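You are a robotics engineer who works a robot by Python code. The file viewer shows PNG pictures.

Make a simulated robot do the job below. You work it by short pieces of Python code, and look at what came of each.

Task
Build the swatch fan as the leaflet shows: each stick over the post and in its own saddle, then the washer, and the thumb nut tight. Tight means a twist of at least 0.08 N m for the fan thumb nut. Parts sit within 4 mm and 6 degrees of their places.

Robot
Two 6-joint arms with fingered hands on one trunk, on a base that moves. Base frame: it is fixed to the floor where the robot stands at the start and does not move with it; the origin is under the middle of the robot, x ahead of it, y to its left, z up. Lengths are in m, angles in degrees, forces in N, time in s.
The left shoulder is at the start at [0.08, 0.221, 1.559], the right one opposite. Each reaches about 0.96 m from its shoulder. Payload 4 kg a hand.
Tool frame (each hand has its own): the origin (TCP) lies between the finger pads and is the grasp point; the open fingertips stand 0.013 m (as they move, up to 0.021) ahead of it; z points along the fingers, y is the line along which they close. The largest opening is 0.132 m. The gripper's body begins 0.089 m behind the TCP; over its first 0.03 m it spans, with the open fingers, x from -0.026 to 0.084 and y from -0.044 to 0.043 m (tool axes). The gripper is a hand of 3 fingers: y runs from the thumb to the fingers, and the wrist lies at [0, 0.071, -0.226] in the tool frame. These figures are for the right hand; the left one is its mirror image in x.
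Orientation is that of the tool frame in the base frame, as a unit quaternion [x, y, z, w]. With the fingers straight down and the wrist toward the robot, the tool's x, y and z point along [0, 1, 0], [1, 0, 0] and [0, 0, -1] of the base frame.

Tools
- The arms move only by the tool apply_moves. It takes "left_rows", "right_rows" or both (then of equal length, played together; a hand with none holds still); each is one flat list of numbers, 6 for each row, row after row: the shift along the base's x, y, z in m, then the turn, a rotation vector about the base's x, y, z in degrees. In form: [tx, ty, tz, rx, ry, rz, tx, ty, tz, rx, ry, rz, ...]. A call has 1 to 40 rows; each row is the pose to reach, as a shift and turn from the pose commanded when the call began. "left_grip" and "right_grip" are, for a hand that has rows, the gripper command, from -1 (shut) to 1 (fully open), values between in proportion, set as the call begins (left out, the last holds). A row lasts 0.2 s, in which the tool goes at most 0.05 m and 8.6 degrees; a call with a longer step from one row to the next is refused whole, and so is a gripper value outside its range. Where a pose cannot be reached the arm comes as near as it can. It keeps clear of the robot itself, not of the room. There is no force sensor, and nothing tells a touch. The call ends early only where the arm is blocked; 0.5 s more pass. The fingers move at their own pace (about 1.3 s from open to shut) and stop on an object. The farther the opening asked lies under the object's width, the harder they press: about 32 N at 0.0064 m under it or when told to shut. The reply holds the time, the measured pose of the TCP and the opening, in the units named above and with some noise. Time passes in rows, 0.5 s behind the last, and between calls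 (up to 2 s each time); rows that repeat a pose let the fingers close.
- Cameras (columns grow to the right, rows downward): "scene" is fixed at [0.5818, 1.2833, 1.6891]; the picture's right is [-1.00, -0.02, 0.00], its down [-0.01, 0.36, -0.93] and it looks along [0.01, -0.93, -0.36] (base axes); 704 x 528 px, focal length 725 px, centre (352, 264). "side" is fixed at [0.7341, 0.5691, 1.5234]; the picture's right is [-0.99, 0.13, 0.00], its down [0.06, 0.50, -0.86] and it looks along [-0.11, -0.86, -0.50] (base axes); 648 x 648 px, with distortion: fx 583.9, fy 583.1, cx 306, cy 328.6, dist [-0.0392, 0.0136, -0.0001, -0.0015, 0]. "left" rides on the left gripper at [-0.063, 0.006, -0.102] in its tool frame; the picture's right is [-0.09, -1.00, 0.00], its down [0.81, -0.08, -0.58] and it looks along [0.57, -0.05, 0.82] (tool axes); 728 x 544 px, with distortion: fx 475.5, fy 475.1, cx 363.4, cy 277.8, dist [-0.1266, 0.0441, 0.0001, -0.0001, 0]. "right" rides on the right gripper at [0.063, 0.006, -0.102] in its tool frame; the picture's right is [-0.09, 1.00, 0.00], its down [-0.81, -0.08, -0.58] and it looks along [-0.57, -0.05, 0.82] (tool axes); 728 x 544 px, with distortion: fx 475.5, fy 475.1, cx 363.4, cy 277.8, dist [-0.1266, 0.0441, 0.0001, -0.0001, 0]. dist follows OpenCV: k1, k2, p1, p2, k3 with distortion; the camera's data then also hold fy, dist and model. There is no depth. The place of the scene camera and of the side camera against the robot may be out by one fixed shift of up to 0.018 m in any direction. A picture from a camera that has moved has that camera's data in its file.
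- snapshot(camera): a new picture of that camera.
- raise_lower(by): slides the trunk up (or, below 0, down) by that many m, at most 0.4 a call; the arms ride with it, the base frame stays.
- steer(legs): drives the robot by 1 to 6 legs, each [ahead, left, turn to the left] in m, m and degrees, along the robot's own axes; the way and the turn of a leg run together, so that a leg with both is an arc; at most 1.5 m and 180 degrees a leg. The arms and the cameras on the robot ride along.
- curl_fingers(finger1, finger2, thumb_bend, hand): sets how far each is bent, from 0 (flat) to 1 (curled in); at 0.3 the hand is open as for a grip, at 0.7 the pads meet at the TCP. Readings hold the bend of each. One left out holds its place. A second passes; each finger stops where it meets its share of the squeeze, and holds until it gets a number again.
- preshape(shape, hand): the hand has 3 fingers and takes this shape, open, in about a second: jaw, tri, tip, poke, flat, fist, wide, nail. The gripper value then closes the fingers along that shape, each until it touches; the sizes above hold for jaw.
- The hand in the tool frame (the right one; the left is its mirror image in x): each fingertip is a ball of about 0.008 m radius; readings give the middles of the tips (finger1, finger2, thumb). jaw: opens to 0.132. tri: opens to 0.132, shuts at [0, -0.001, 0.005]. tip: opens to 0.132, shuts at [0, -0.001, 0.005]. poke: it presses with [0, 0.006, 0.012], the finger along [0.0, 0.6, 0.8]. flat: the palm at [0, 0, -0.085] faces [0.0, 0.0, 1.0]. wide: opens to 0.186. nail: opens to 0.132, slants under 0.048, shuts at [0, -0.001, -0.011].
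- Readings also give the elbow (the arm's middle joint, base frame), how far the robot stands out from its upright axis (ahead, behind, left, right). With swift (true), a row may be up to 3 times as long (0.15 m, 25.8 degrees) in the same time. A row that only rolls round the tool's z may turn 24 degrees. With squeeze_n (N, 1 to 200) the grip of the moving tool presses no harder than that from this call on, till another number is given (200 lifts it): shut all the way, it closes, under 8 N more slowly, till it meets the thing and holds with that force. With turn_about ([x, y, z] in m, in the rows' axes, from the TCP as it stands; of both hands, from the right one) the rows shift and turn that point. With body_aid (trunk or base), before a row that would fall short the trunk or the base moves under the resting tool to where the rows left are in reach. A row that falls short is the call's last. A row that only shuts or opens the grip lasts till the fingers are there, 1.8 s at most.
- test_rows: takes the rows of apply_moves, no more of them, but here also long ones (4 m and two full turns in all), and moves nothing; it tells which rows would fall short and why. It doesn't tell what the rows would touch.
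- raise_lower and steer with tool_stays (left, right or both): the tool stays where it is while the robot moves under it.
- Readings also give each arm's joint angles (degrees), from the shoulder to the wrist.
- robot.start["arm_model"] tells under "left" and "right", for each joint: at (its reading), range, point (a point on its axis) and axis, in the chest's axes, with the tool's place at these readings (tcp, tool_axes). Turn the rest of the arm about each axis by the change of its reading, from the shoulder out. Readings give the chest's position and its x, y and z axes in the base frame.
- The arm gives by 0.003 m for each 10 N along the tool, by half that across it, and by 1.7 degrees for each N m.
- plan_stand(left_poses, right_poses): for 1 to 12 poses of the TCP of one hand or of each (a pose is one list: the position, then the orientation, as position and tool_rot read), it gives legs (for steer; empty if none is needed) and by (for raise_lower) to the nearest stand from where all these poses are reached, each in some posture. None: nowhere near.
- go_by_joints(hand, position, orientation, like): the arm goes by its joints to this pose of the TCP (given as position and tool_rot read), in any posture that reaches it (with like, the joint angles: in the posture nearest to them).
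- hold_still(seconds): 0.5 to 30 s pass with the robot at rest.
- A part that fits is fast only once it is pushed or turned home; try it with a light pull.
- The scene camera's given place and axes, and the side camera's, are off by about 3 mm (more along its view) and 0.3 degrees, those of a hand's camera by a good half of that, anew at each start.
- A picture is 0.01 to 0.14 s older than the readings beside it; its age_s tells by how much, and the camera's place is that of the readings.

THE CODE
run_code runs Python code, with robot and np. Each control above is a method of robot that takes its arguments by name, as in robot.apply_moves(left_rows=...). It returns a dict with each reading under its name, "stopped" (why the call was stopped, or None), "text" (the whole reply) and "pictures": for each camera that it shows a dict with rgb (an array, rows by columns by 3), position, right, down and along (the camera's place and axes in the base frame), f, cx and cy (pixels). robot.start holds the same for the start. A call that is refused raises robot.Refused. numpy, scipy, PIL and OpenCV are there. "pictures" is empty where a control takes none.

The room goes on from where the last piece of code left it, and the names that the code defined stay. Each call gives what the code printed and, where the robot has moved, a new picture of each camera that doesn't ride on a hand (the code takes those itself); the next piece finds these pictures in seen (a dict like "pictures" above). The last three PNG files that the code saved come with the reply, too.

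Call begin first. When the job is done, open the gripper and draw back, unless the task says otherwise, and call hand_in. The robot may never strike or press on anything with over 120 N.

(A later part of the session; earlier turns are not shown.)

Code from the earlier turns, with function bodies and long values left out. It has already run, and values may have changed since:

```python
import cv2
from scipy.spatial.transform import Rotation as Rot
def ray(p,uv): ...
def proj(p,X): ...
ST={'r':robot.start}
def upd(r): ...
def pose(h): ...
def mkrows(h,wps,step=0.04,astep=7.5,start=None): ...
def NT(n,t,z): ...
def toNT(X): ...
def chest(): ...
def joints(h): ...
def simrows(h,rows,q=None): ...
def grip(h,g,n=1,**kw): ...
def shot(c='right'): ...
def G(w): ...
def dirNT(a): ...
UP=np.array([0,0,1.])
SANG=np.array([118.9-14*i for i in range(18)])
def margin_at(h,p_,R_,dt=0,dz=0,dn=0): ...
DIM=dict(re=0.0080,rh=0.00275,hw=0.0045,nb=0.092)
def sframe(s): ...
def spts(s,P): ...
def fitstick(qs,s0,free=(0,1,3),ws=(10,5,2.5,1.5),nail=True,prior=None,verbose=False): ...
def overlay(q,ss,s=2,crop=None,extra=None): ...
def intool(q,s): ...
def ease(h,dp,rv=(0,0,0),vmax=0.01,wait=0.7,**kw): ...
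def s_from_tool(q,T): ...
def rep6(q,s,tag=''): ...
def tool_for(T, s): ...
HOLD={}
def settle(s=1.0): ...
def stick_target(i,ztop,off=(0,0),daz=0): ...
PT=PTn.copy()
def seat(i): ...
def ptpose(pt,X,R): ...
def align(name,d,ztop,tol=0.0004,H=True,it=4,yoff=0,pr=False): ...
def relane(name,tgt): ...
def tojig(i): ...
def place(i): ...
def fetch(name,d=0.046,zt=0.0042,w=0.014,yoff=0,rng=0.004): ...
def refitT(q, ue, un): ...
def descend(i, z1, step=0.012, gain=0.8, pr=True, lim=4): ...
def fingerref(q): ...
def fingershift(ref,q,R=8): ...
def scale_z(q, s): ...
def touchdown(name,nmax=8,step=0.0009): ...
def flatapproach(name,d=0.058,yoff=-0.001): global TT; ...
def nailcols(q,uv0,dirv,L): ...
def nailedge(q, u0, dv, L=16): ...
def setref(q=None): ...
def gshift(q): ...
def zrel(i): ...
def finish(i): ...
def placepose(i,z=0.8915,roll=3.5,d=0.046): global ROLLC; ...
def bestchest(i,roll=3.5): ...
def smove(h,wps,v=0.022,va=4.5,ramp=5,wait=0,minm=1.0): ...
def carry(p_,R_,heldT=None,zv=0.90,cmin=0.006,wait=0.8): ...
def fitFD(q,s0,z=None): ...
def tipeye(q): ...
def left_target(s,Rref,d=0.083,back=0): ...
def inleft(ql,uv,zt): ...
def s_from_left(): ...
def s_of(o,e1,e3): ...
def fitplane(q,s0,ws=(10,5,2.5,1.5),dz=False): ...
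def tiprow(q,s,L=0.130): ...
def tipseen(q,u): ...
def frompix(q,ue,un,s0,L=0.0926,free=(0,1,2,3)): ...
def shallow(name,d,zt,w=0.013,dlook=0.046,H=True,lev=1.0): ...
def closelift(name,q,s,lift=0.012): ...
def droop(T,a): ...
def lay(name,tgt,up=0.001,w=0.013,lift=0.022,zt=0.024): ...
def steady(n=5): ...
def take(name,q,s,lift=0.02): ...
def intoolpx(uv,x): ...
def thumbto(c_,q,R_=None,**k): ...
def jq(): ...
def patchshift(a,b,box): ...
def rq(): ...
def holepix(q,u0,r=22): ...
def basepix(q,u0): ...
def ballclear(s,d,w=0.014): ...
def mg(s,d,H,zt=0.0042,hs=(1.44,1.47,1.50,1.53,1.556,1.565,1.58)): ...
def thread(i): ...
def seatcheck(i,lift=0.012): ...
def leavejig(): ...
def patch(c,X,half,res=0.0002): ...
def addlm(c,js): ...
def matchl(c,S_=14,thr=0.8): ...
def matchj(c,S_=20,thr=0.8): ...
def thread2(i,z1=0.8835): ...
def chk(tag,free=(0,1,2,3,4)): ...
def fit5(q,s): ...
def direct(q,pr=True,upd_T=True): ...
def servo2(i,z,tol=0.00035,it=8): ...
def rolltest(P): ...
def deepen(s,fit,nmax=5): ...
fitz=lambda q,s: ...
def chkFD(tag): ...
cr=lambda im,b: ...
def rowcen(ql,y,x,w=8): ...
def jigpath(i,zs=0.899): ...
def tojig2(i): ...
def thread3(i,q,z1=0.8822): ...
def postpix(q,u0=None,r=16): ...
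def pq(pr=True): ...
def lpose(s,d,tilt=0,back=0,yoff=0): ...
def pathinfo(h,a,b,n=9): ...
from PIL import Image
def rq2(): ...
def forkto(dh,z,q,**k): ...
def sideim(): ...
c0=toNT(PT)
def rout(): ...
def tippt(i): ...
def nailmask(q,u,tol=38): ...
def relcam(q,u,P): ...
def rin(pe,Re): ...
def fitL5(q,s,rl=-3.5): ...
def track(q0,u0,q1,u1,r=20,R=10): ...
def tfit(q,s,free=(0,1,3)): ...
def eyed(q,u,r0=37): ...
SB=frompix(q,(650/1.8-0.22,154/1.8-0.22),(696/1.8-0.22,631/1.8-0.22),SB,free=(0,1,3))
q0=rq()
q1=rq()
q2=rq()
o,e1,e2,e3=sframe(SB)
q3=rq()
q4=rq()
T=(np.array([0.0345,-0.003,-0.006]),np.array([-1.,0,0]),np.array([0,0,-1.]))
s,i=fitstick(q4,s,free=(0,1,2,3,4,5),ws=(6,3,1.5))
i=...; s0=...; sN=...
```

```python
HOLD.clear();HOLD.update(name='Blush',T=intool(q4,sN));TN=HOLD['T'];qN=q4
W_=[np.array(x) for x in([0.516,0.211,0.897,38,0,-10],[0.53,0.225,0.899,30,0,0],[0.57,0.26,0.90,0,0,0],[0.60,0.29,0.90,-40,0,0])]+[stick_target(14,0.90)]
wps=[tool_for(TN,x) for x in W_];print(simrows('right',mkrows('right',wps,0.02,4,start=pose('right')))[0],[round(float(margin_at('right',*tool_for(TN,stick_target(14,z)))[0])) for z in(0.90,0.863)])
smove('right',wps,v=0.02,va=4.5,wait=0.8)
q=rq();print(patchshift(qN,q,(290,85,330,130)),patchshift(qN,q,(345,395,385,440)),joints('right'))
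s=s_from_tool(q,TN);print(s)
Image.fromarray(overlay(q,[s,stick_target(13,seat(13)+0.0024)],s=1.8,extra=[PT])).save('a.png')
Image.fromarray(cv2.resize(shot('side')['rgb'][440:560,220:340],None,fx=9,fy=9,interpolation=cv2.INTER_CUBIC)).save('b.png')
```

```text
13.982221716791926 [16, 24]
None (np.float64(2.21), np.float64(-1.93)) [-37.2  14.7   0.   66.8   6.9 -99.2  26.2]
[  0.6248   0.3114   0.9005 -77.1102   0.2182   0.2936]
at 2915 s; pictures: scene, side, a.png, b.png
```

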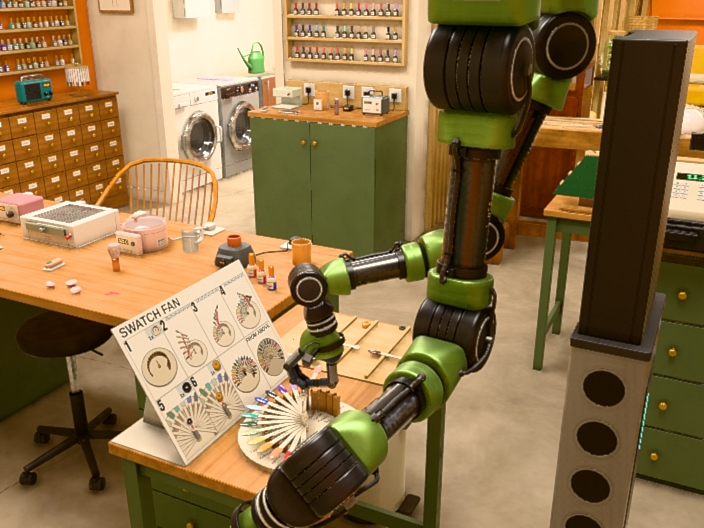

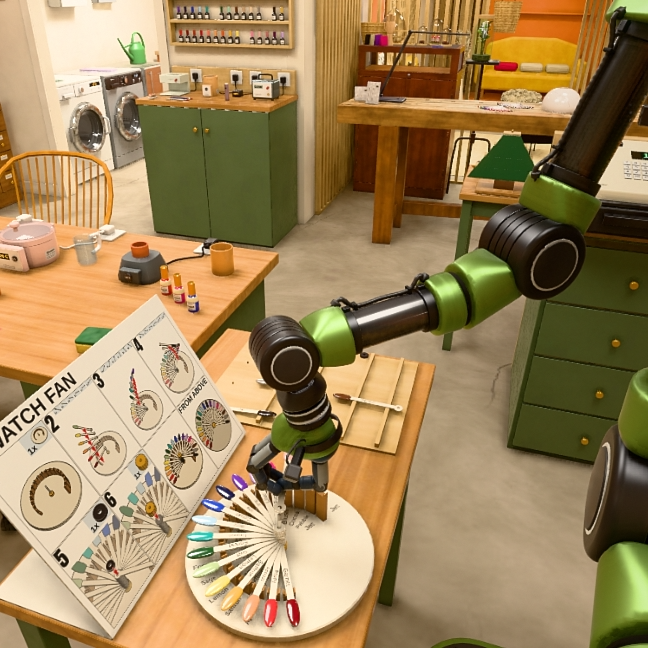

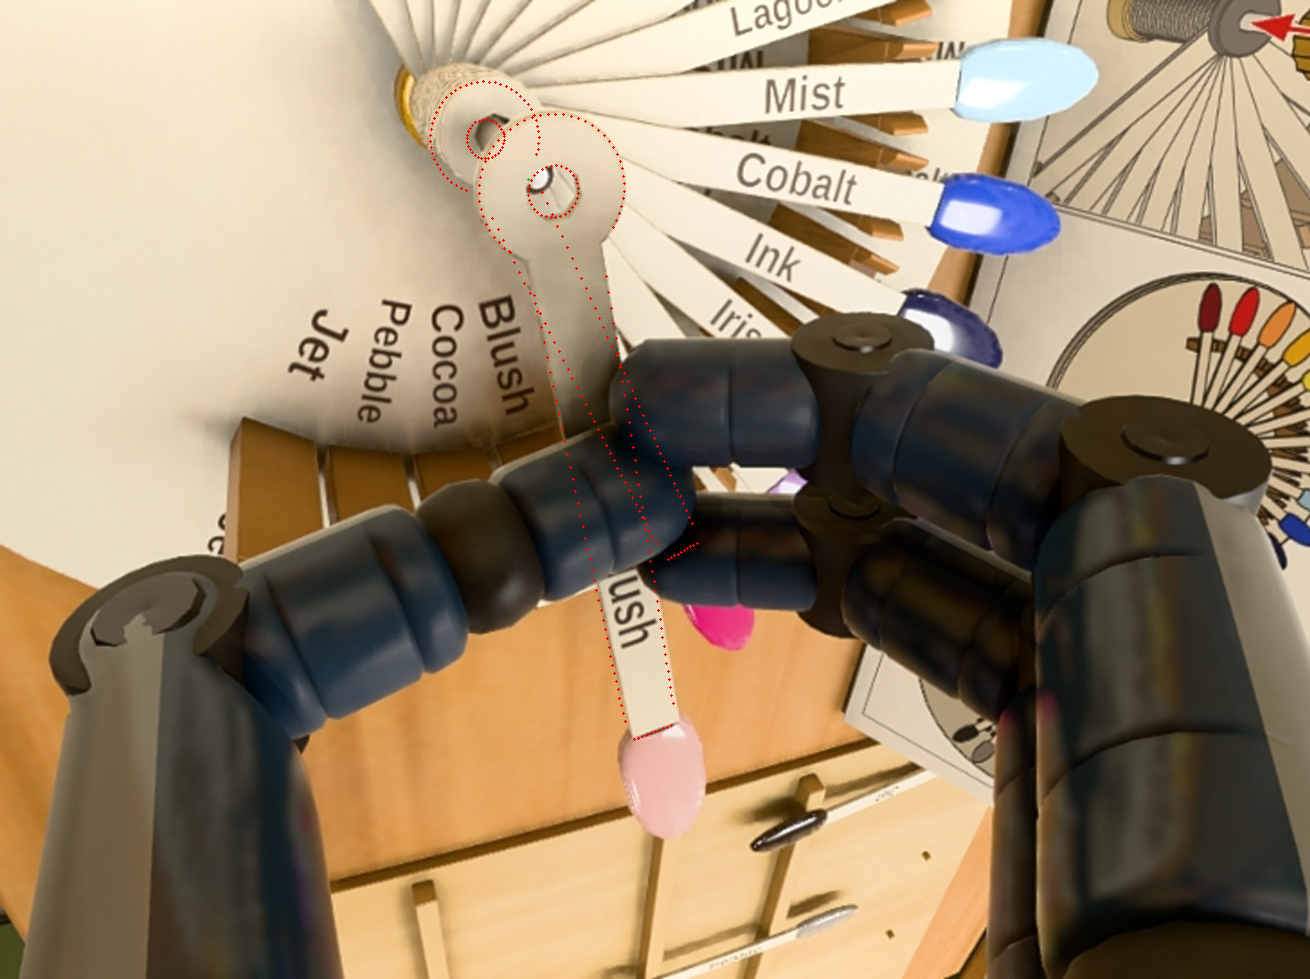

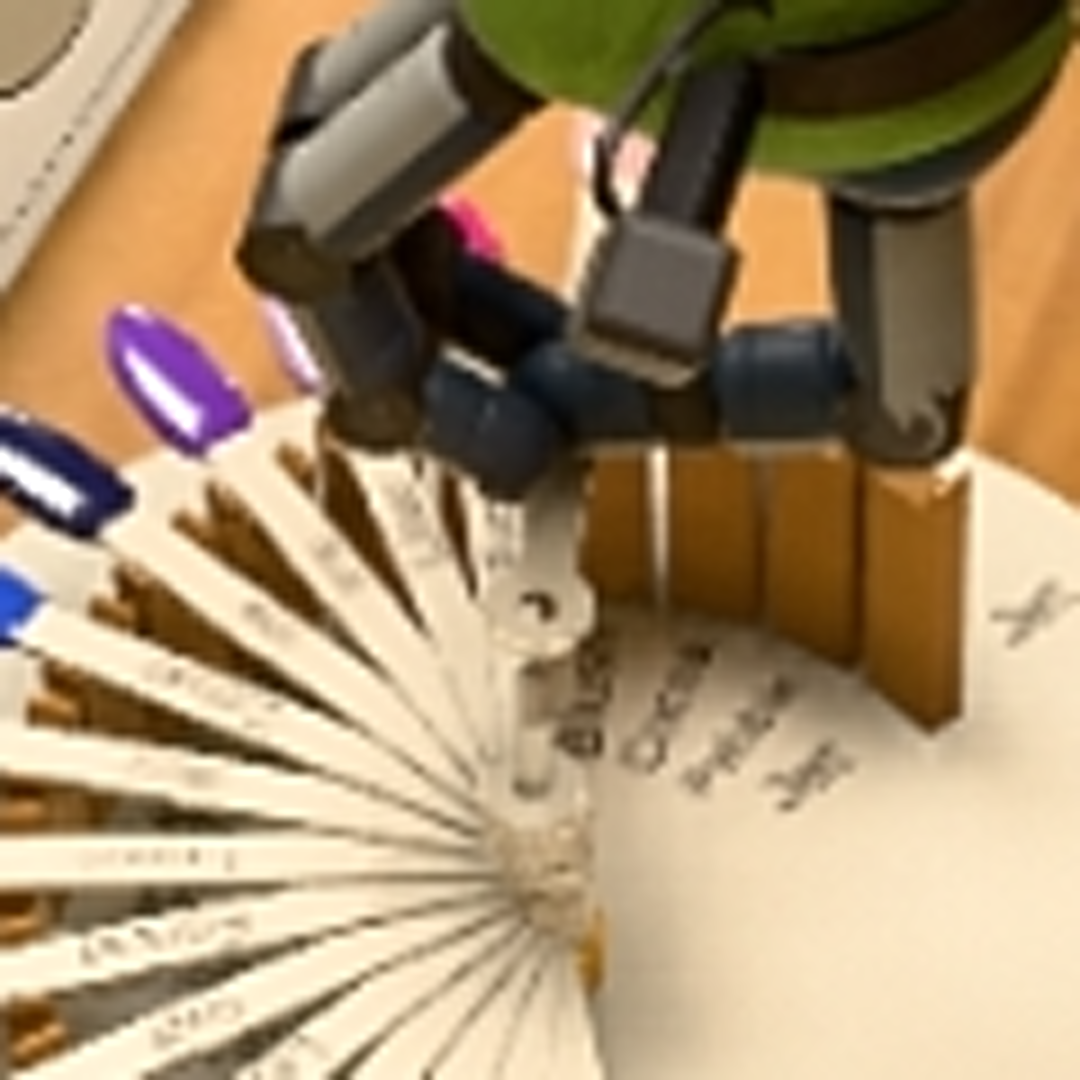

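```python
def intoolx(q,u,x):
    d=q['TR'].T@ray(q,np.array([u],float))[0];o_=q['TR'].T@(q['position']-q['tp']);return o_+d*(x-o_[0])/d[0]
for x in(0.010,0.012,0.014):
    print(x,[(intoolx(q,np.array(u)/1.8-0.22,x)*1000).round(1).tolist() for u in((140,603),(52,660),(243,575),(160,556))])
print('ball',[(intoolx(q,np.array(u)/1.8-0.22,0.0)*1000).round(1).tolist() for u in((480,555),(350,615),(640,490))])
qj=jq();print(qj.get('jn'),toNT(qj['tp']-q['tp'])*1000,s_from_tool(qj,TN))
K_=intoolx(q,np.array((140,603))/1.8-0.22,0.012);K_[0]=0
for rl in(0,-6,-10):
  for z in(0.875,0.868,0.863):
    t=stick_target(14,z);t[5]=rl;p_,R_=tool_for(TN,t)
    a=np.linspace(0,2*np.pi,36);P_=np.vstack([np.c_[np.full(36,x),K_[1]+0.0125*np.cos(a),K_[2]+0.0125*np.sin(a)] for x in(-0.013,-0.007,0)])
    Wd=np.array([toNT(p_+R_.apply(x)-PT*[1,1,0]) for x in P_]);r=np.hypot(Wd[:,0],Wd[:,1]);az=np.degrees(np.arctan2(Wd[:,1],Wd[:,0]))
    dd=np.hypot(np.maximum(0,0.078-r),np.maximum(0,np.radians(-125-az))*0.08);dd=np.hypot(dd,np.maximum(0,Wd[:,2]-0.8745))
    print(rl,z,'knuckle zmin %.4f rmax %.4f clear %.1f'%(Wd[:,2].min(),r.max(),dd.min()*1000))
```

```text
0.01 [[10.0, -49.7, -41.6], [10.0, -54.9, -49.0], [10.0, -40.0, -38.3], [10.0, -51.2, -34.1]]
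0.012 [[12.0, -47.4, -44.0], [12.0, -52.5, -51.1], [12.0, -38.1, -40.8], [12.0, -48.9, -36.8]]
0.014 [[14.0, -45.2, -46.4], [14.0, -50.1, -53.2], [14.0, -36.3, -43.4], [14.0, -46.6, -39.5]]
ball [[0.0, -20.2, -25.0], [-0.0, -33.2, -33.9], [0.0, -1.8, -14.4]]
8 [-0.902  -0.3304 -0.4181] [  0.6239   0.3111   0.9    -76.9992   0.3001   0.3092]
0 0.875 knuckle zmin 0.8833 rmax 0.0788 clear 11.6
0 0.868 knuckle zmin 0.8763 rmax 0.0788 clear 6.8
0 0.863 knuckle zmin 0.8713 rmax 0.0788 clear 6.1
-6 0.875 knuckle zmin 0.8885 rmax 0.0768 clear 16.8
-6 0.868 knuckle zmin 0.8815 rmax 0.0768 clear 11.0
-6 0.863 knuckle zmin 0.8765 rmax 0.0768 clear 7.6
-10 0.875 knuckle zmin 0.8918 rmax 0.0752 clear 20.4
-10 0.868 knuckle zmin 0.8848 rmax 0.0752 clear 14.3
-10 0.863 knuckle zmin 0.8798 rmax 0.0752 clear 10.5
at 2915 s; pictures: none, as the robot has not moved
```

```python
def hview(q,T,sc=8,r=45):
    s=s_from_tool(q,T);u=proj(q,sframe(s)[0])[0].astype(int);a=np.linspace(0,2*np.pi,24,endpoint=False)
    ring=np.array([PT-UP*0.0006+0.0025*np.array([np.cos(x),np.sin(x),0]) for x in a]+[PT])
    return overlay(q,[s],s=sc,crop=(u[0]-r,u[1]-r,u[0]+r,u[1]+r),extra=ring),u
def servoN(i,z,T,it=6,tol=0.0003,getq=None):
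    for k in range(it+1):
        q=(getq or jq)();s=s_from_tool(q,T);t=stick_target(i,z);dp=NT(*t[:3])-sframe(s)[0]
        print('   ',q.get('jn'),(toNT(dp)*1000).round(2),s[3:].round(1))
        if (np.linalg.norm(dp[:2])<tol and abs(dp[2])<0.0008) or k==it: break
        ease('right',dp*(0.75 if np.linalg.norm(dp)<0.002 else 1),wait=0.8,vmax=0.004)
    return q,s
q,s=servoN(14,0.8915,TN)
im,u=hview(q,TN);print(u);Image.fromarray(im).save('a.png')
Image.fromarray(cv2.resize(shot('side')['rgb'][495:540,258:303],None,fx=20,fy=20,interpolation=cv2.INTER_CUBIC)).save('b.png')
```

```text
8 [ 1.73 -1.44 -8.34] [-77.    0.3   0.3]
    8 [ 0.08  0.08 -0.59] [-77.    0.4   0.2]
[307 106]
at 2916 s; pictures: scene, side, a.png, b.png
```

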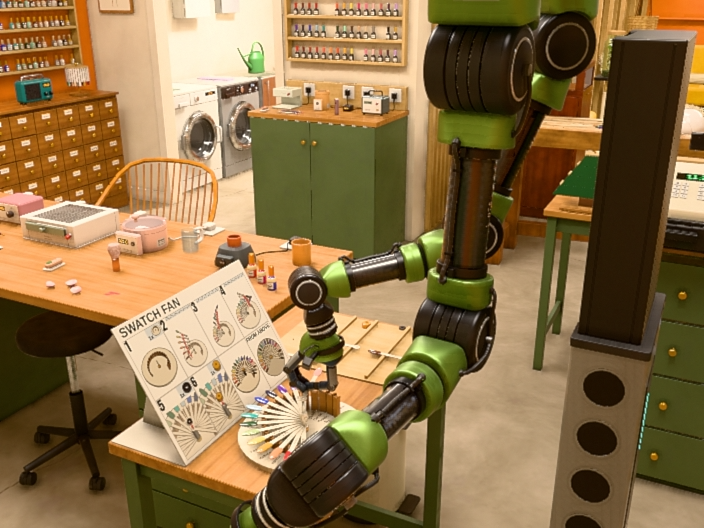

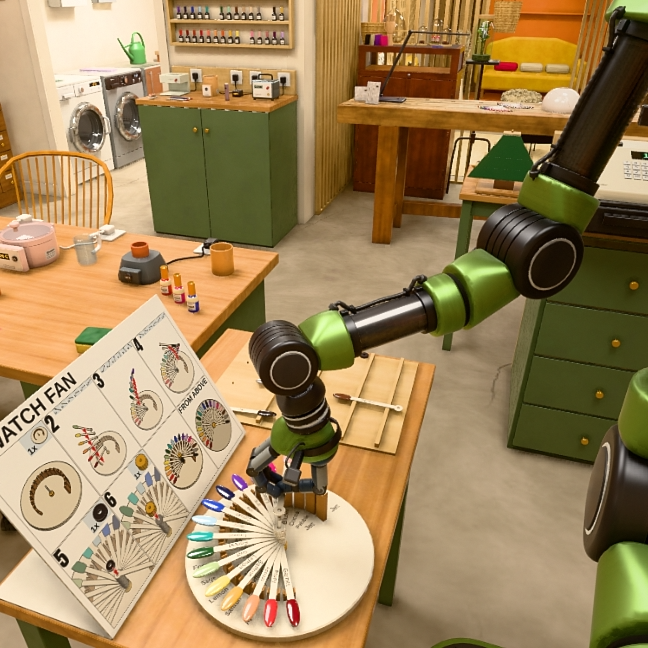

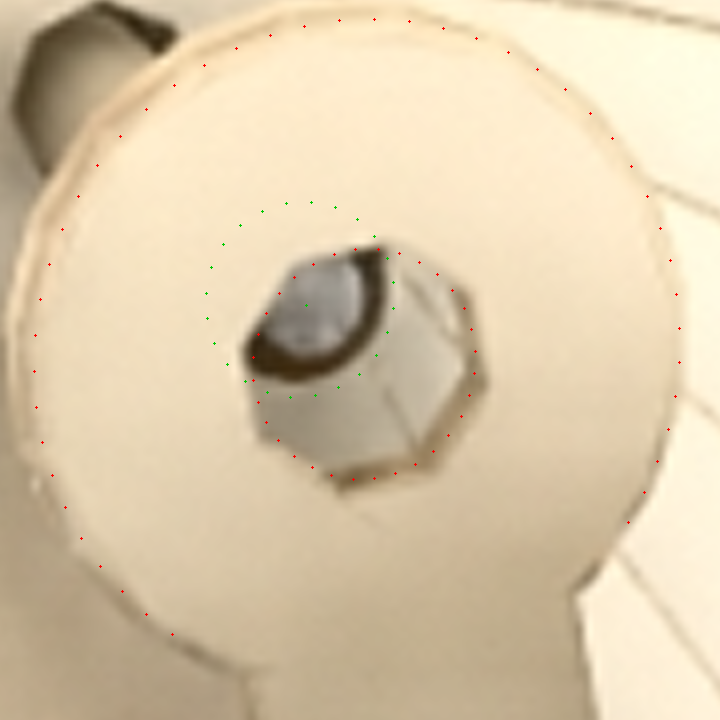

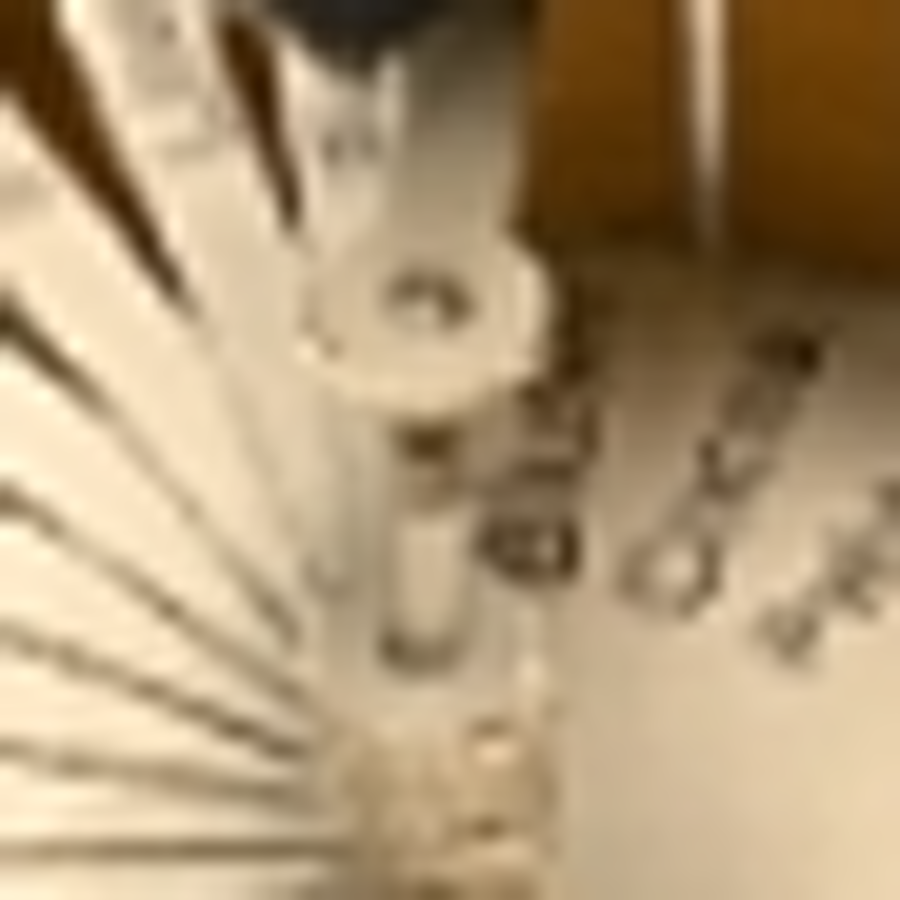

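```python
j0=joints('right');ch0=chest()[0].copy();qa=jq()
r=upd(robot.raise_lower(by=-0.003));settle(0.6);print(r['text'][:300]);print(chest()[0]-ch0,joints('right')-j0)
q=jq();s=s_from_tool(q,TN);print(q.get('jn'),s,(toNT(q['tp']-qa['tp'])*1000).round(2))
im,u=hview(q,TN);Image.fromarray(im).save('a.png')
```

```text
time_s: 2917.1
left_position: [0.6975, 0.5988, 0.9454]
left_tool_rot: [-0.595, 0.803, 0.006, 0.03]
left_gripper_width: 0.0123
left_shape: jaw
left_bend: [0.66, 0.66, 0.66]
left_fingertips: [[-0.0119, 0.014, 0.0065], [0.0118, 0.014, 0.0049], [0.0003, -0.0165, 0.0042]]
left_joint angles: [84.8, -0.2, 
[0. 0. 0.] [-0.1  0.2  0.  -0.8  0.   0.6  0. ]
8 [  0.6254   0.3099   0.8891 -76.9785   0.4388   0.3025] [-0.05  0.42 -2.92]
at 2918 s; pictures: scene, side, a.png
```

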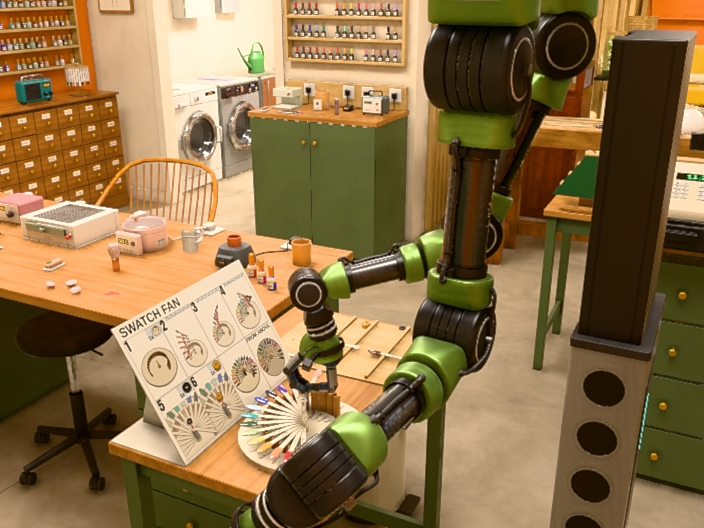

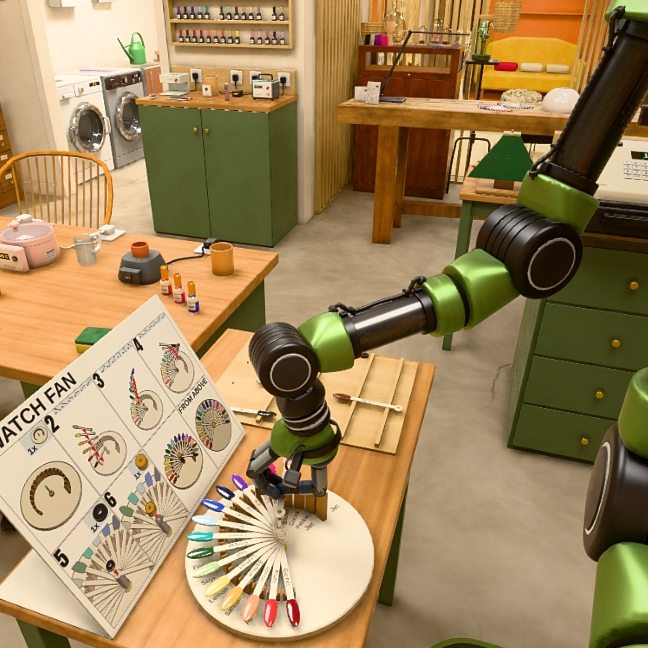

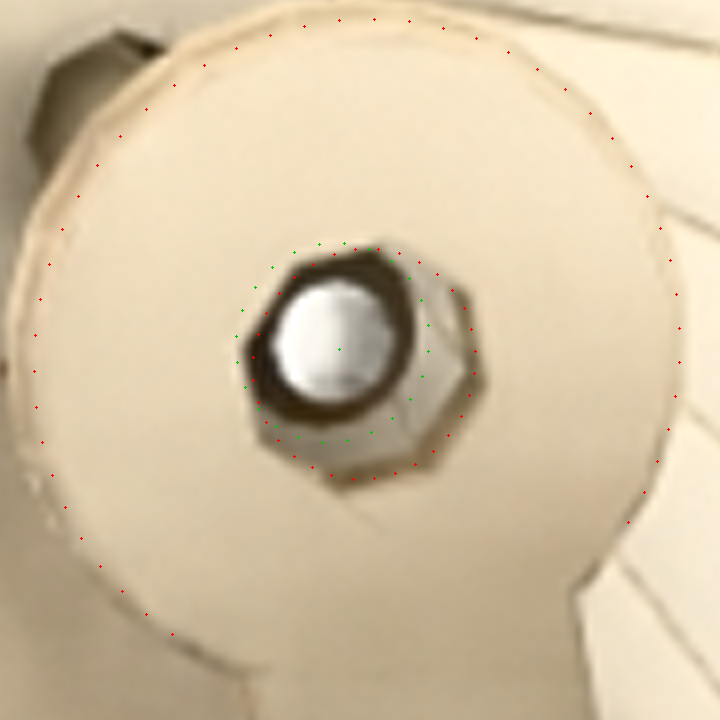

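```python
qa=q;BX1=(275,75,300,135);BX2=(345,395,385,440)
ease('right',-UP*0.005+NT(0.0001,-0.0002,0),vmax=0.003,wait=0.6)
q=jq();s=s_from_tool(q,TN);print(q.get('jn'),s,patchshift(qa,q,BX2),(np.array(ST['r']['right_fingertips'])*1000).round(1).tolist())
im,u=hview(q,TN);Image.fromarray(im).save('a.png')
```

```text
8 [  0.6251   0.31     0.8837 -77.025    0.4704   0.2294] None [[12.2, 2.8, -12.0], [-11.9, 3.1, -10.7], [-0.3, -4.5, -13.4]]
at 2919 s; pictures: scene, side, a.png
```

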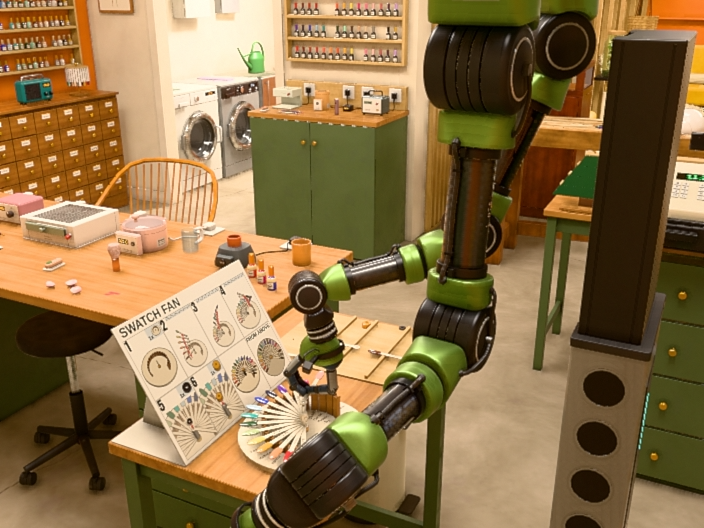

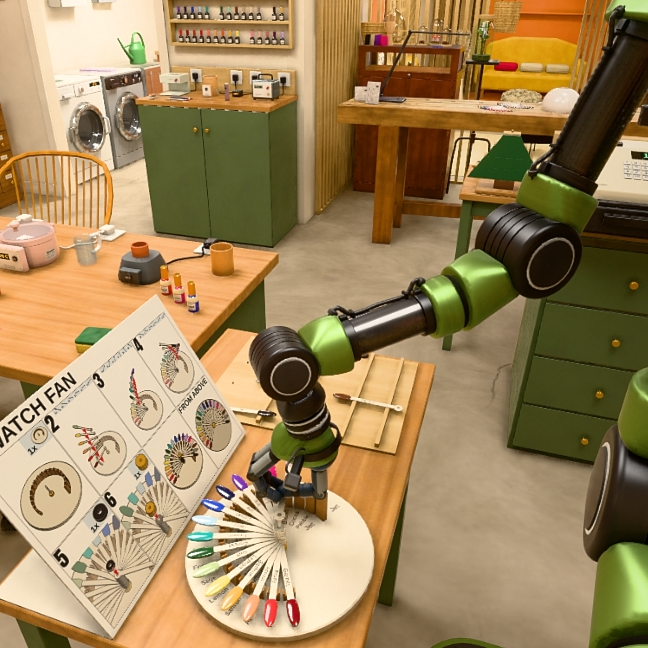

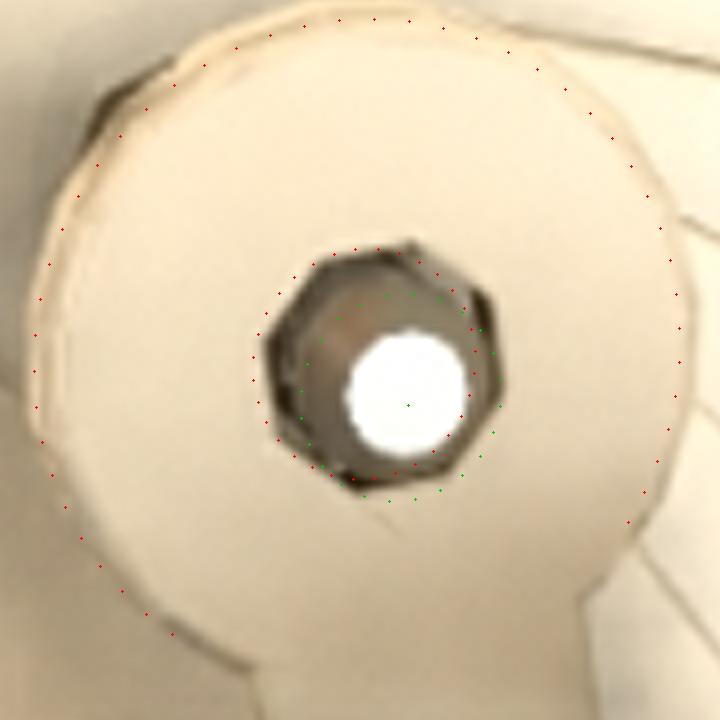

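```python
A=overlay(q,[s],s=1.7,crop=(200,30,480,500))
ease('right',-UP*0.006+NT(0.0003,-0.0003,0),vmax=0.003,wait=0.6)
q=jq();s=s_from_tool(q,TN);print(q.get('jn'),s,(np.array(ST['r']['right_fingertips'])*1000).round(1).tolist())
Image.fromarray(np.hstack([A,overlay(q,[s],s=1.7,crop=(200,30,480,500),extra=[PT])])).save('a.png')
Image.fromarray(cv2.resize(shot('side')['rgb'][440:560,220:340],None,fx=9,fy=9,interpolation=cv2.INTER_CUBIC)).save('b.png')
```

```text
7 [  0.626    0.3091   0.8782 -76.9958   0.437    0.3315] [[12.2, 2.8, -12.0], [-11.9, 3.1, -10.7], [-0.3, -4.5, -13.4]]
at 2921 s; pictures: scene, side, a.png, b.png
```

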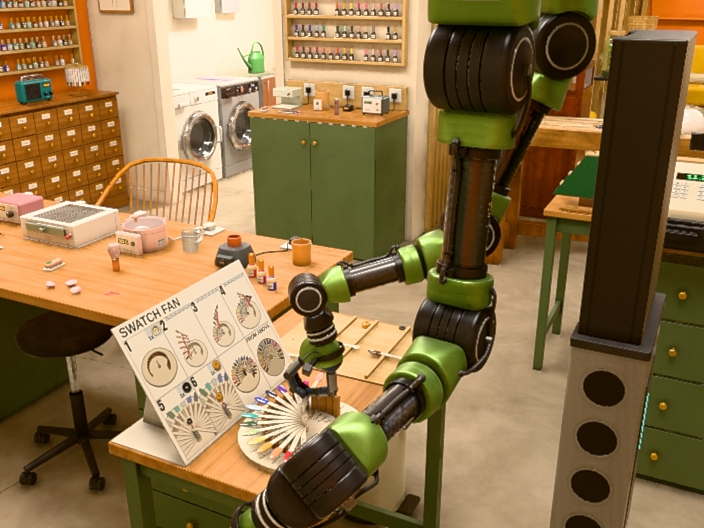

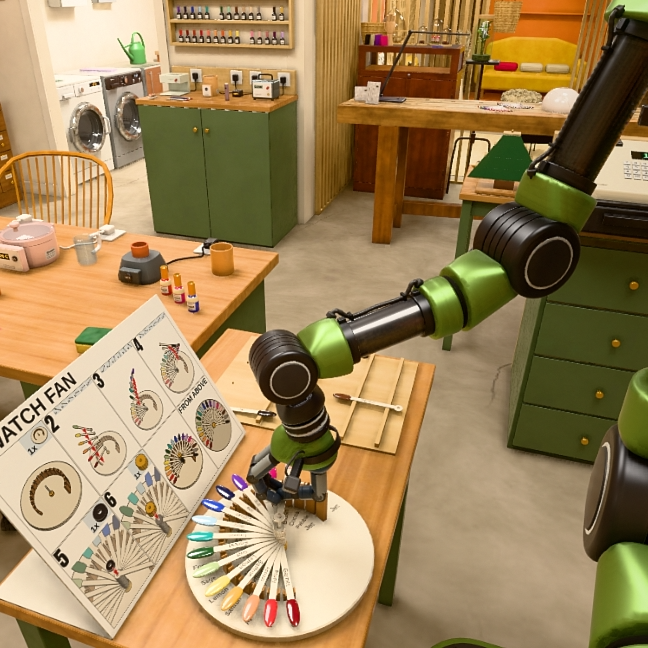

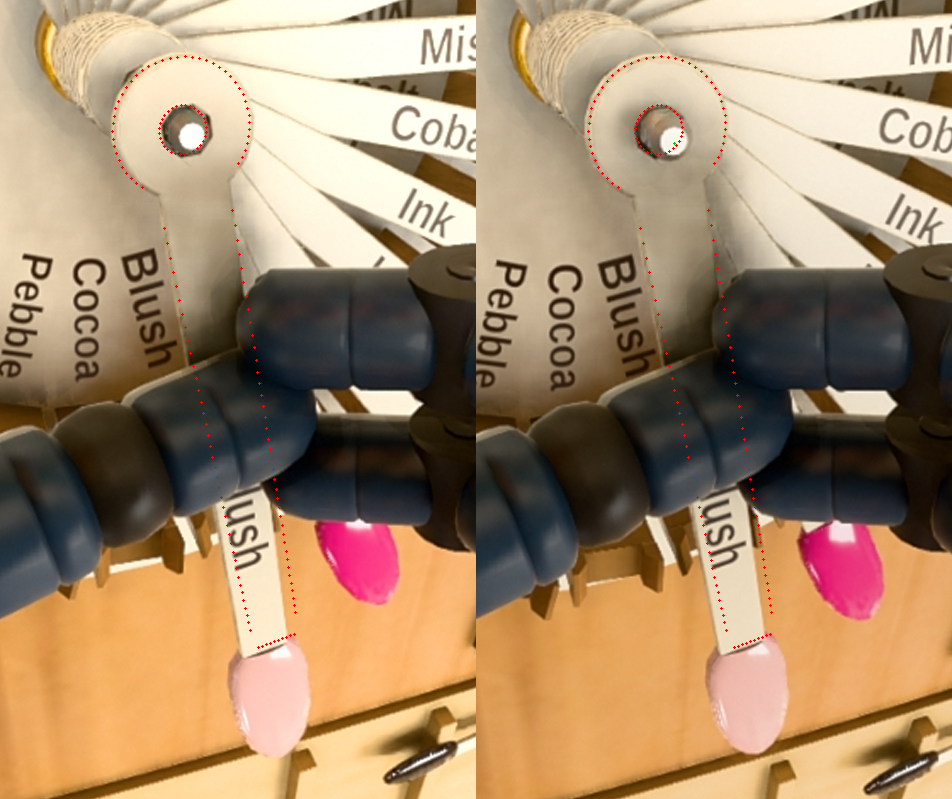

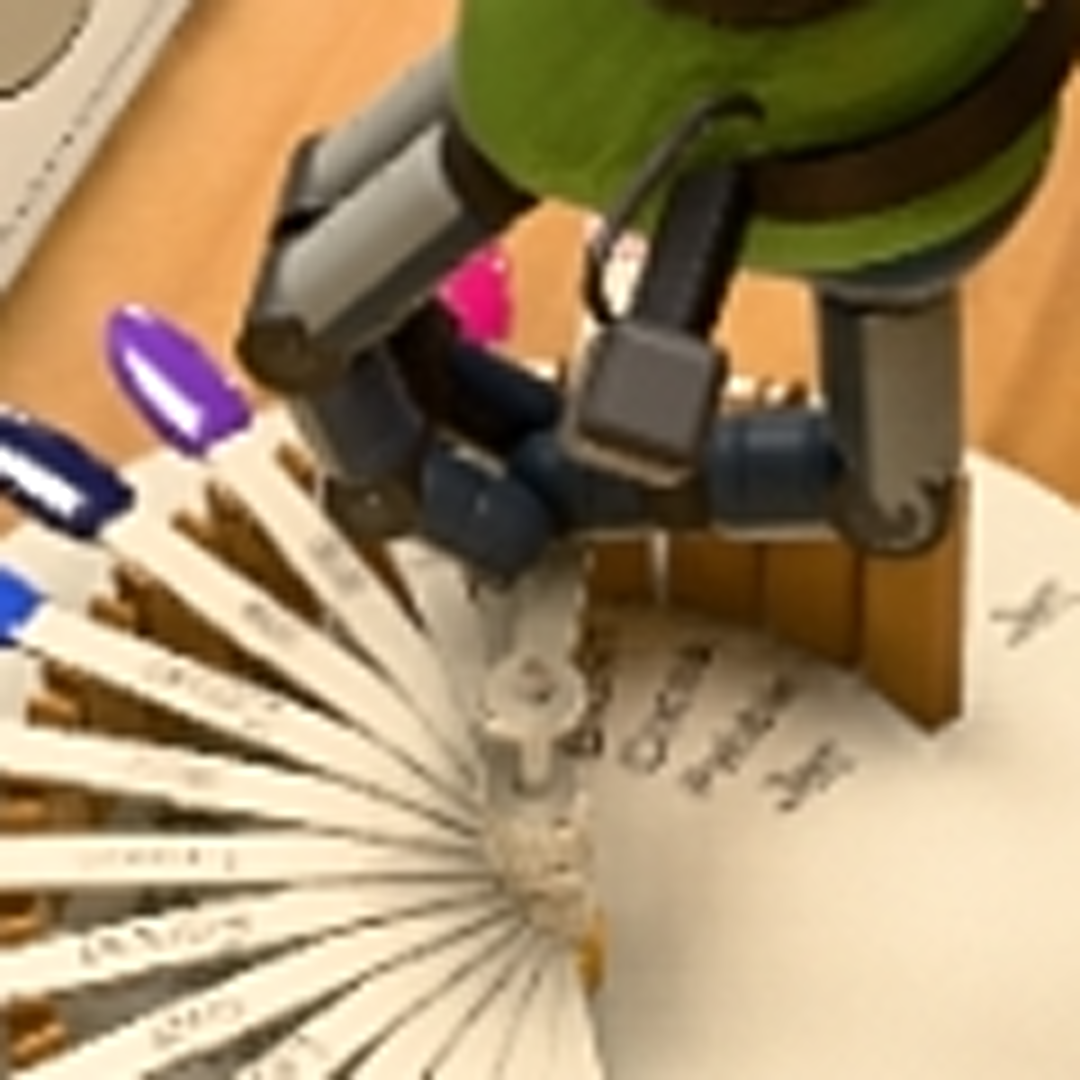

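```python
ub=np.array([(743-476)/1.7+200-0.2,650/1.7+30-0.2]);uh=np.array([(660-476)/1.7+200-0.2,131/1.7+30-0.2])
s2=frompix(q,uh,ub,s,free=(0,1,3,4));print(s2);s3,i=fitstick(q,s2,free=(0,1,3,4),ws=(2,1.5));print(s3,i)
TN2=intool(q,s2)
def turn_about_post(q,da,dz=0,dxy=(0,0),**k):
    Rz=Rot.from_euler('z',da,degrees=True);c=PT.copy();c[2]=q['tp'][2];dp=Rz.apply(q['tp']-c)-(q['tp']-c)+UP*dz+NT(dxy[0],dxy[1],0)
    ease('right',dp,(0,0,da),**k)
turn_about_post(q,SANG[14]-s2[3],-0.005,vmax=0.003,wait=0.6)
q=jq();s=s_from_tool(q,TN2);print(q.get('jn'),s);A=overlay(q,[s],s=1.7,crop=(200,30,480,500),extra=[PT])
Image.fromarray(A).save('a.png')
```

```text
[  0.6262   0.3089   0.8782 -78.5009   1.1569   0.3315]
[  0.6259   0.309    0.8782 -78.2045   0.7671   0.3315] {'n': [15, 18, 37, 10], 'med': [0.33, 0.09, 0.19, 0.01], 'mad': 0.24}
6 [  0.6259   0.309    0.873  -77.3911   1.0962   0.159 ]
at 2923 s; pictures: scene, side, a.png
```

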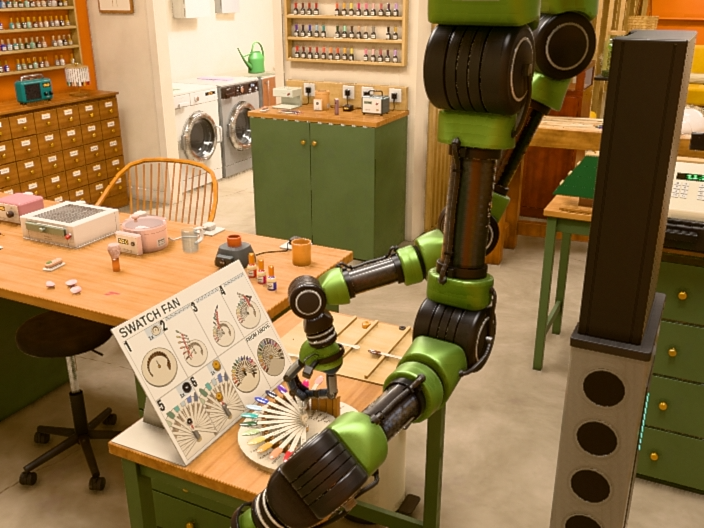

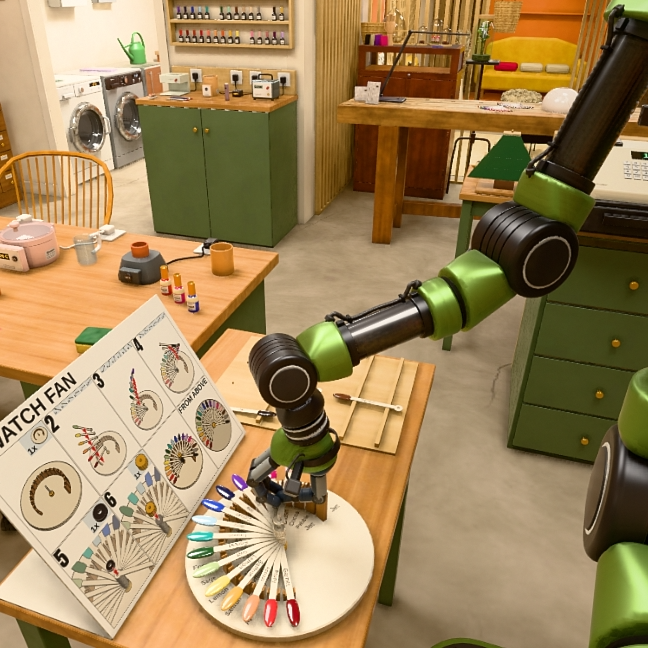

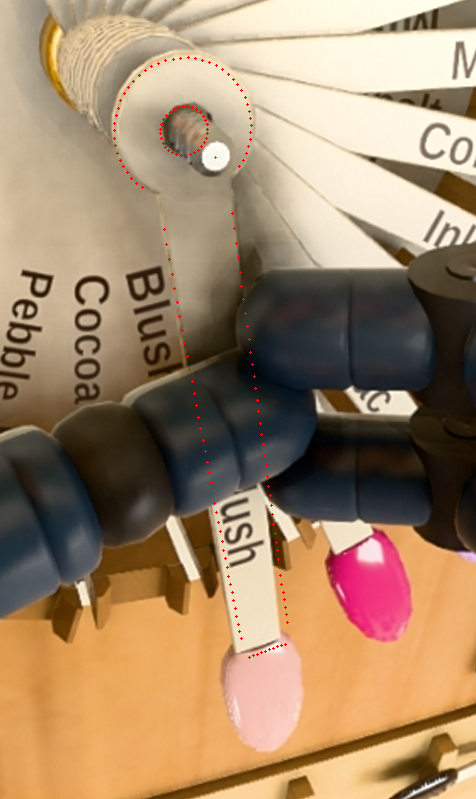

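```python
def refitN(q,T):
    s=s_from_tool(q,T);s3,i=fitstick(q,s,free=(0,1,3,4),ws=(7,4,2,1.5));print(s3.round(4),i,q.get('jn'));return s3,intool(q,s3)
s3,TN2=refitN(q,TN2)
turn_about_post(q,SANG[14]-s3[3]+0.3,-0.004,dxy=(-0.0002,0.0003),vmax=0.003,wait=0.6)
q=jq();s3,TN2=refitN(q,TN2);A=overlay(q,[s3],s=2.2,crop=(200,30,480,500),extra=[PT]+[NT(c0[0],c0[1],seat(14)+0.007)+dirNT(SANG[14]+a)*0.087 for a in(-5,5)])
Image.fromarray(A).save('a.png')
```

```text
[  0.6261   0.3094   0.873  -78.2707   0.2021   0.159 ] {'n': [16, 18, 38, 10], 'med': [0.36, 0.17, 0.02, 0.01], 'mad': 0.24} 6
[  0.6261   0.3094   0.8693 -76.9611   1.1332   0.0829] {'n': [19, 19, 36, 10], 'med': [0.01, 0.25, 0.11, -0.02], 'mad': 0.29} 6
at 2925 s; pictures: scene, side, a.png
```

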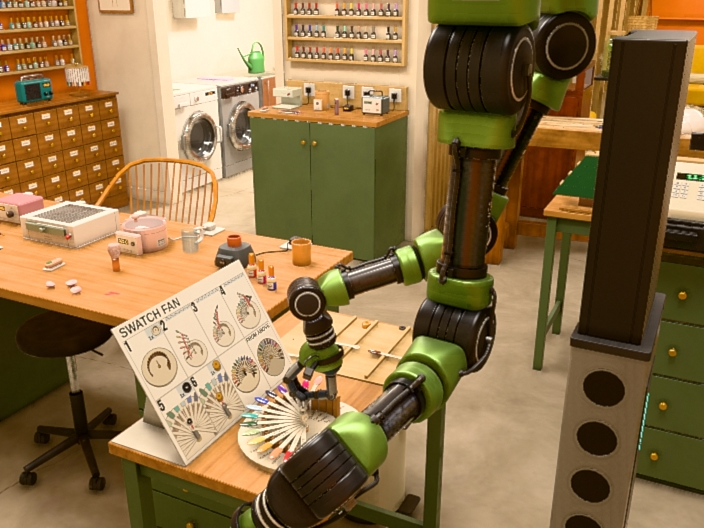

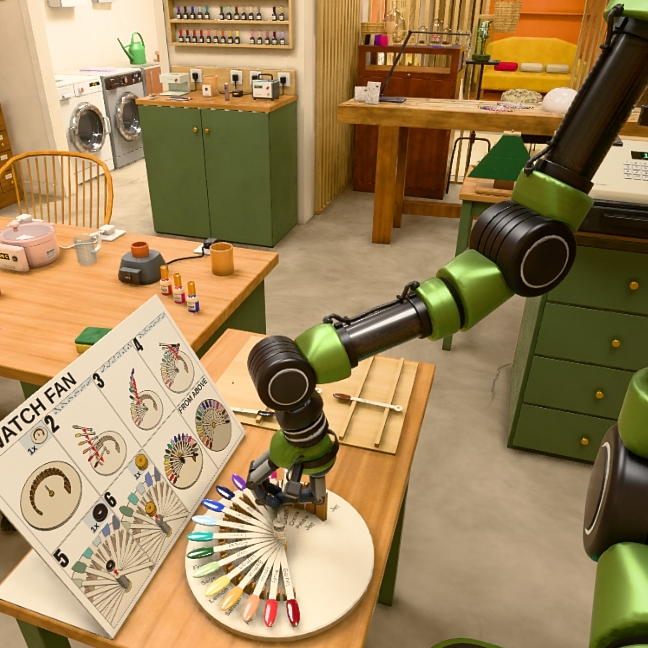

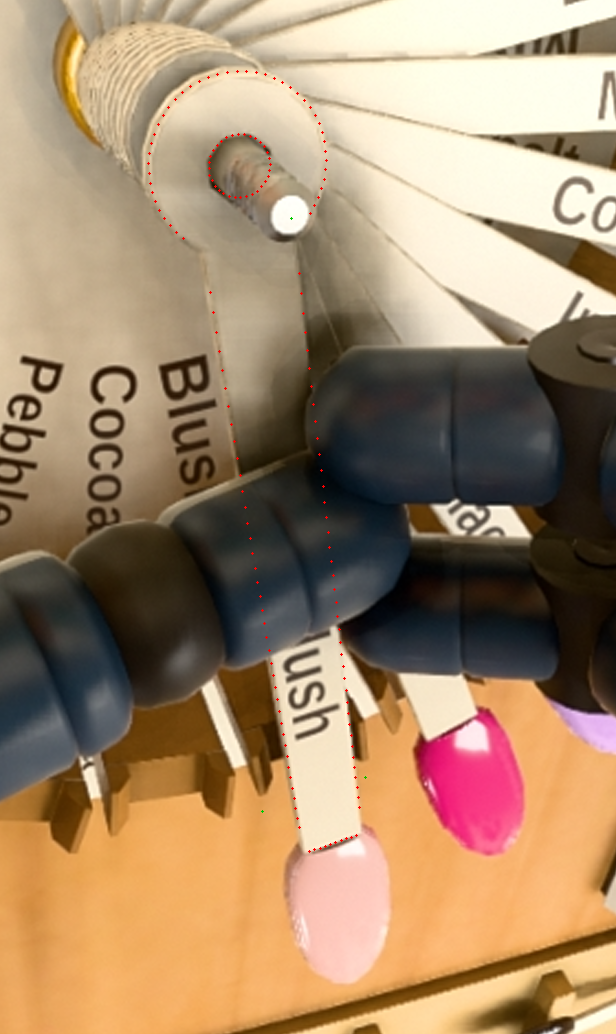

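```python
ease('right',-UP*0.0055,vmax=0.003,wait=0.6)
q=jq();s3,TN2=refitN(q,TN2);A=overlay(q,[s3],s=1.8,crop=(200,30,480,500),extra=[PT])
grip('right',G(0.008),n=5,squeeze_n=6);settle(0.6)
q=jq();B=overlay(q,[stick_target(14,seat(14)+0.0024)],s=1.8,crop=(200,30,480,500),extra=[PT]);print((np.array(ST['r']['right_fingertips'])*1000).round(1).tolist())
Image.fromarray(np.hstack([A,B])).save('a.png')
```

```text
[  0.6261   0.3094   0.8636 -76.8268   1.0724  -0.0254] {'n': [18, 20, 35, 10], 'med': [-0.13, 0.3, -0.11, 0.01], 'mad': 0.24} 6
[[12.3, 12.6, -10.8], [-11.8, 12.0, -10.8], [-1.0, -12.4, -12.1]]
at 2934 s; pictures: scene, side, a.png
```

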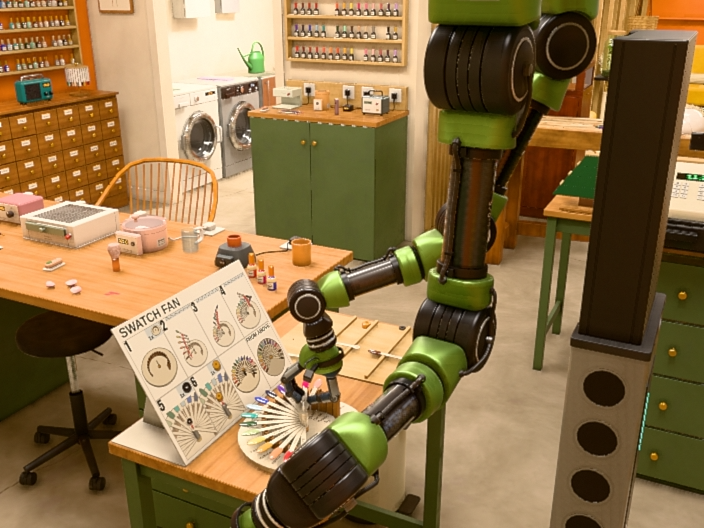

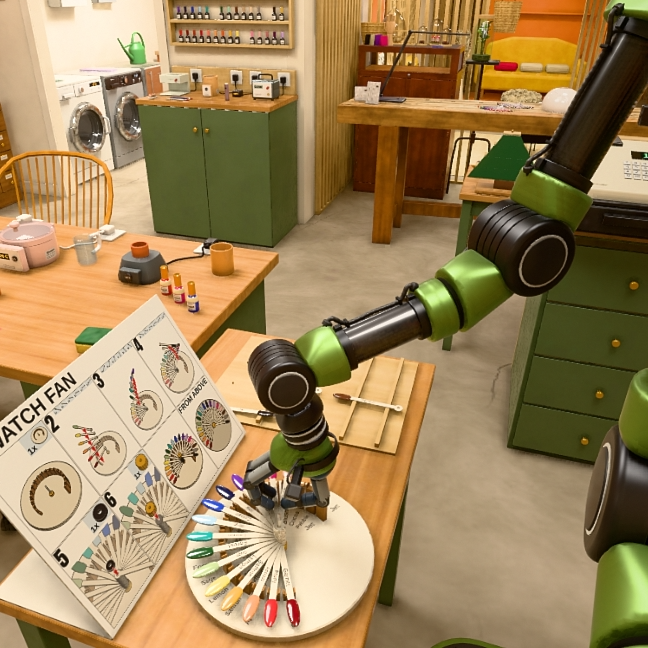

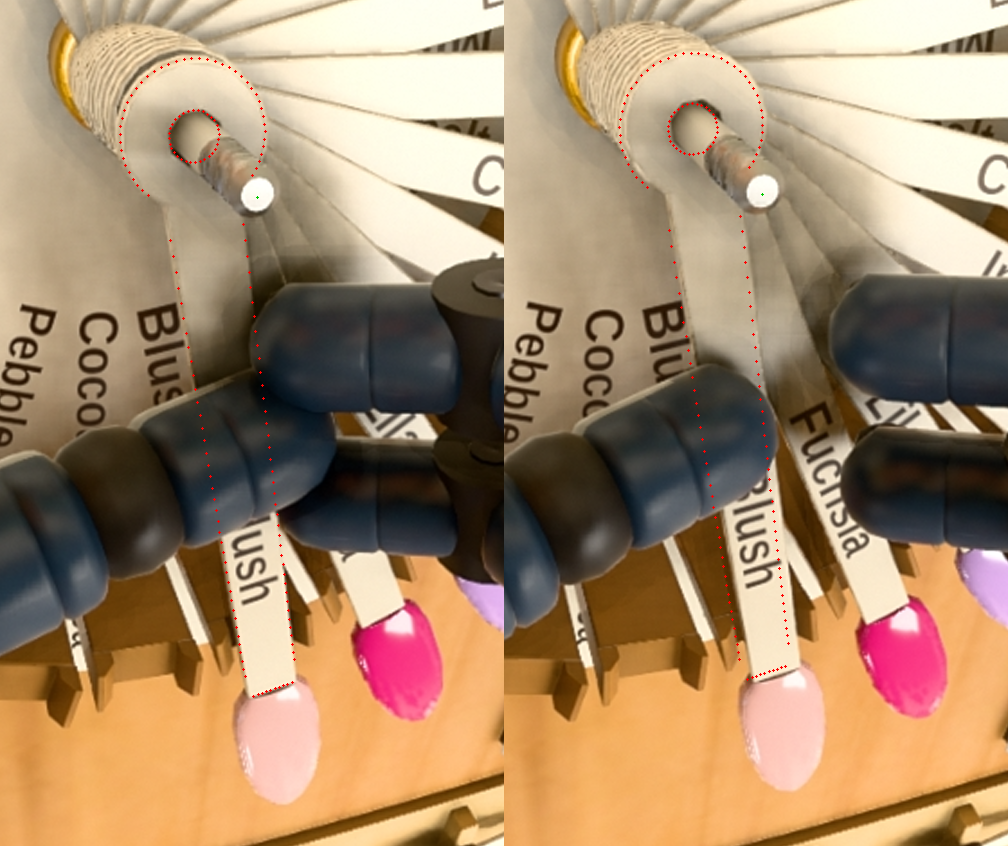

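```python
ease('right',-dirNT(SANG[14]+90)*0.005+dirNT(SANG[14])*-0.001,vmax=0.004,wait=0.4)
ease('right',UP*0.008,vmax=0.004,wait=0.4);qa=jq();A=overlay(qa,[stick_target(14,seat(14)+0.0024)],s=1.8,crop=(200,30,480,500),extra=[PT])
Image.fromarray(A).save('b.png')
s,inf=fitstick(qa,stick_target(14,seat(14)+0.0024),free=(0,1,2,3,4),ws=(6,3,1.5));print(s,inf)
assert s[2]<0.866 and abs(s[4])<2.5
q=seatcheck(14,0.022)
```

```text
[  0.6266   0.3096   0.8602 -76.762    1.9009   0.    ] {'n': [13, 15, 57, 10], 'med': [-0.2, 0.18, 0.1, -0.02], 'mad': 0.23}
13 [  0.6257   0.3102   0.8636 -62.4844  -1.3657   0.    ] [  0.6256   0.3096   0.8599 -63.1   ] {'n': [16, 22, 56, 10], 'med': [-0.02, 0.26, 0.12, 0.01], 'mad': 0.23} 8
14 [  0.6255   0.3102   0.8641 -76.3011  -0.0737   0.    ] [  0.6256   0.3096   0.8623 -77.1   ] {'n': [14, 21, 73, 10], 'med': [0.04, 0.14, -0.03, -0.01], 'mad': 0.25} 8
at 2944 s; pictures: scene, side, b.png, a.png
```

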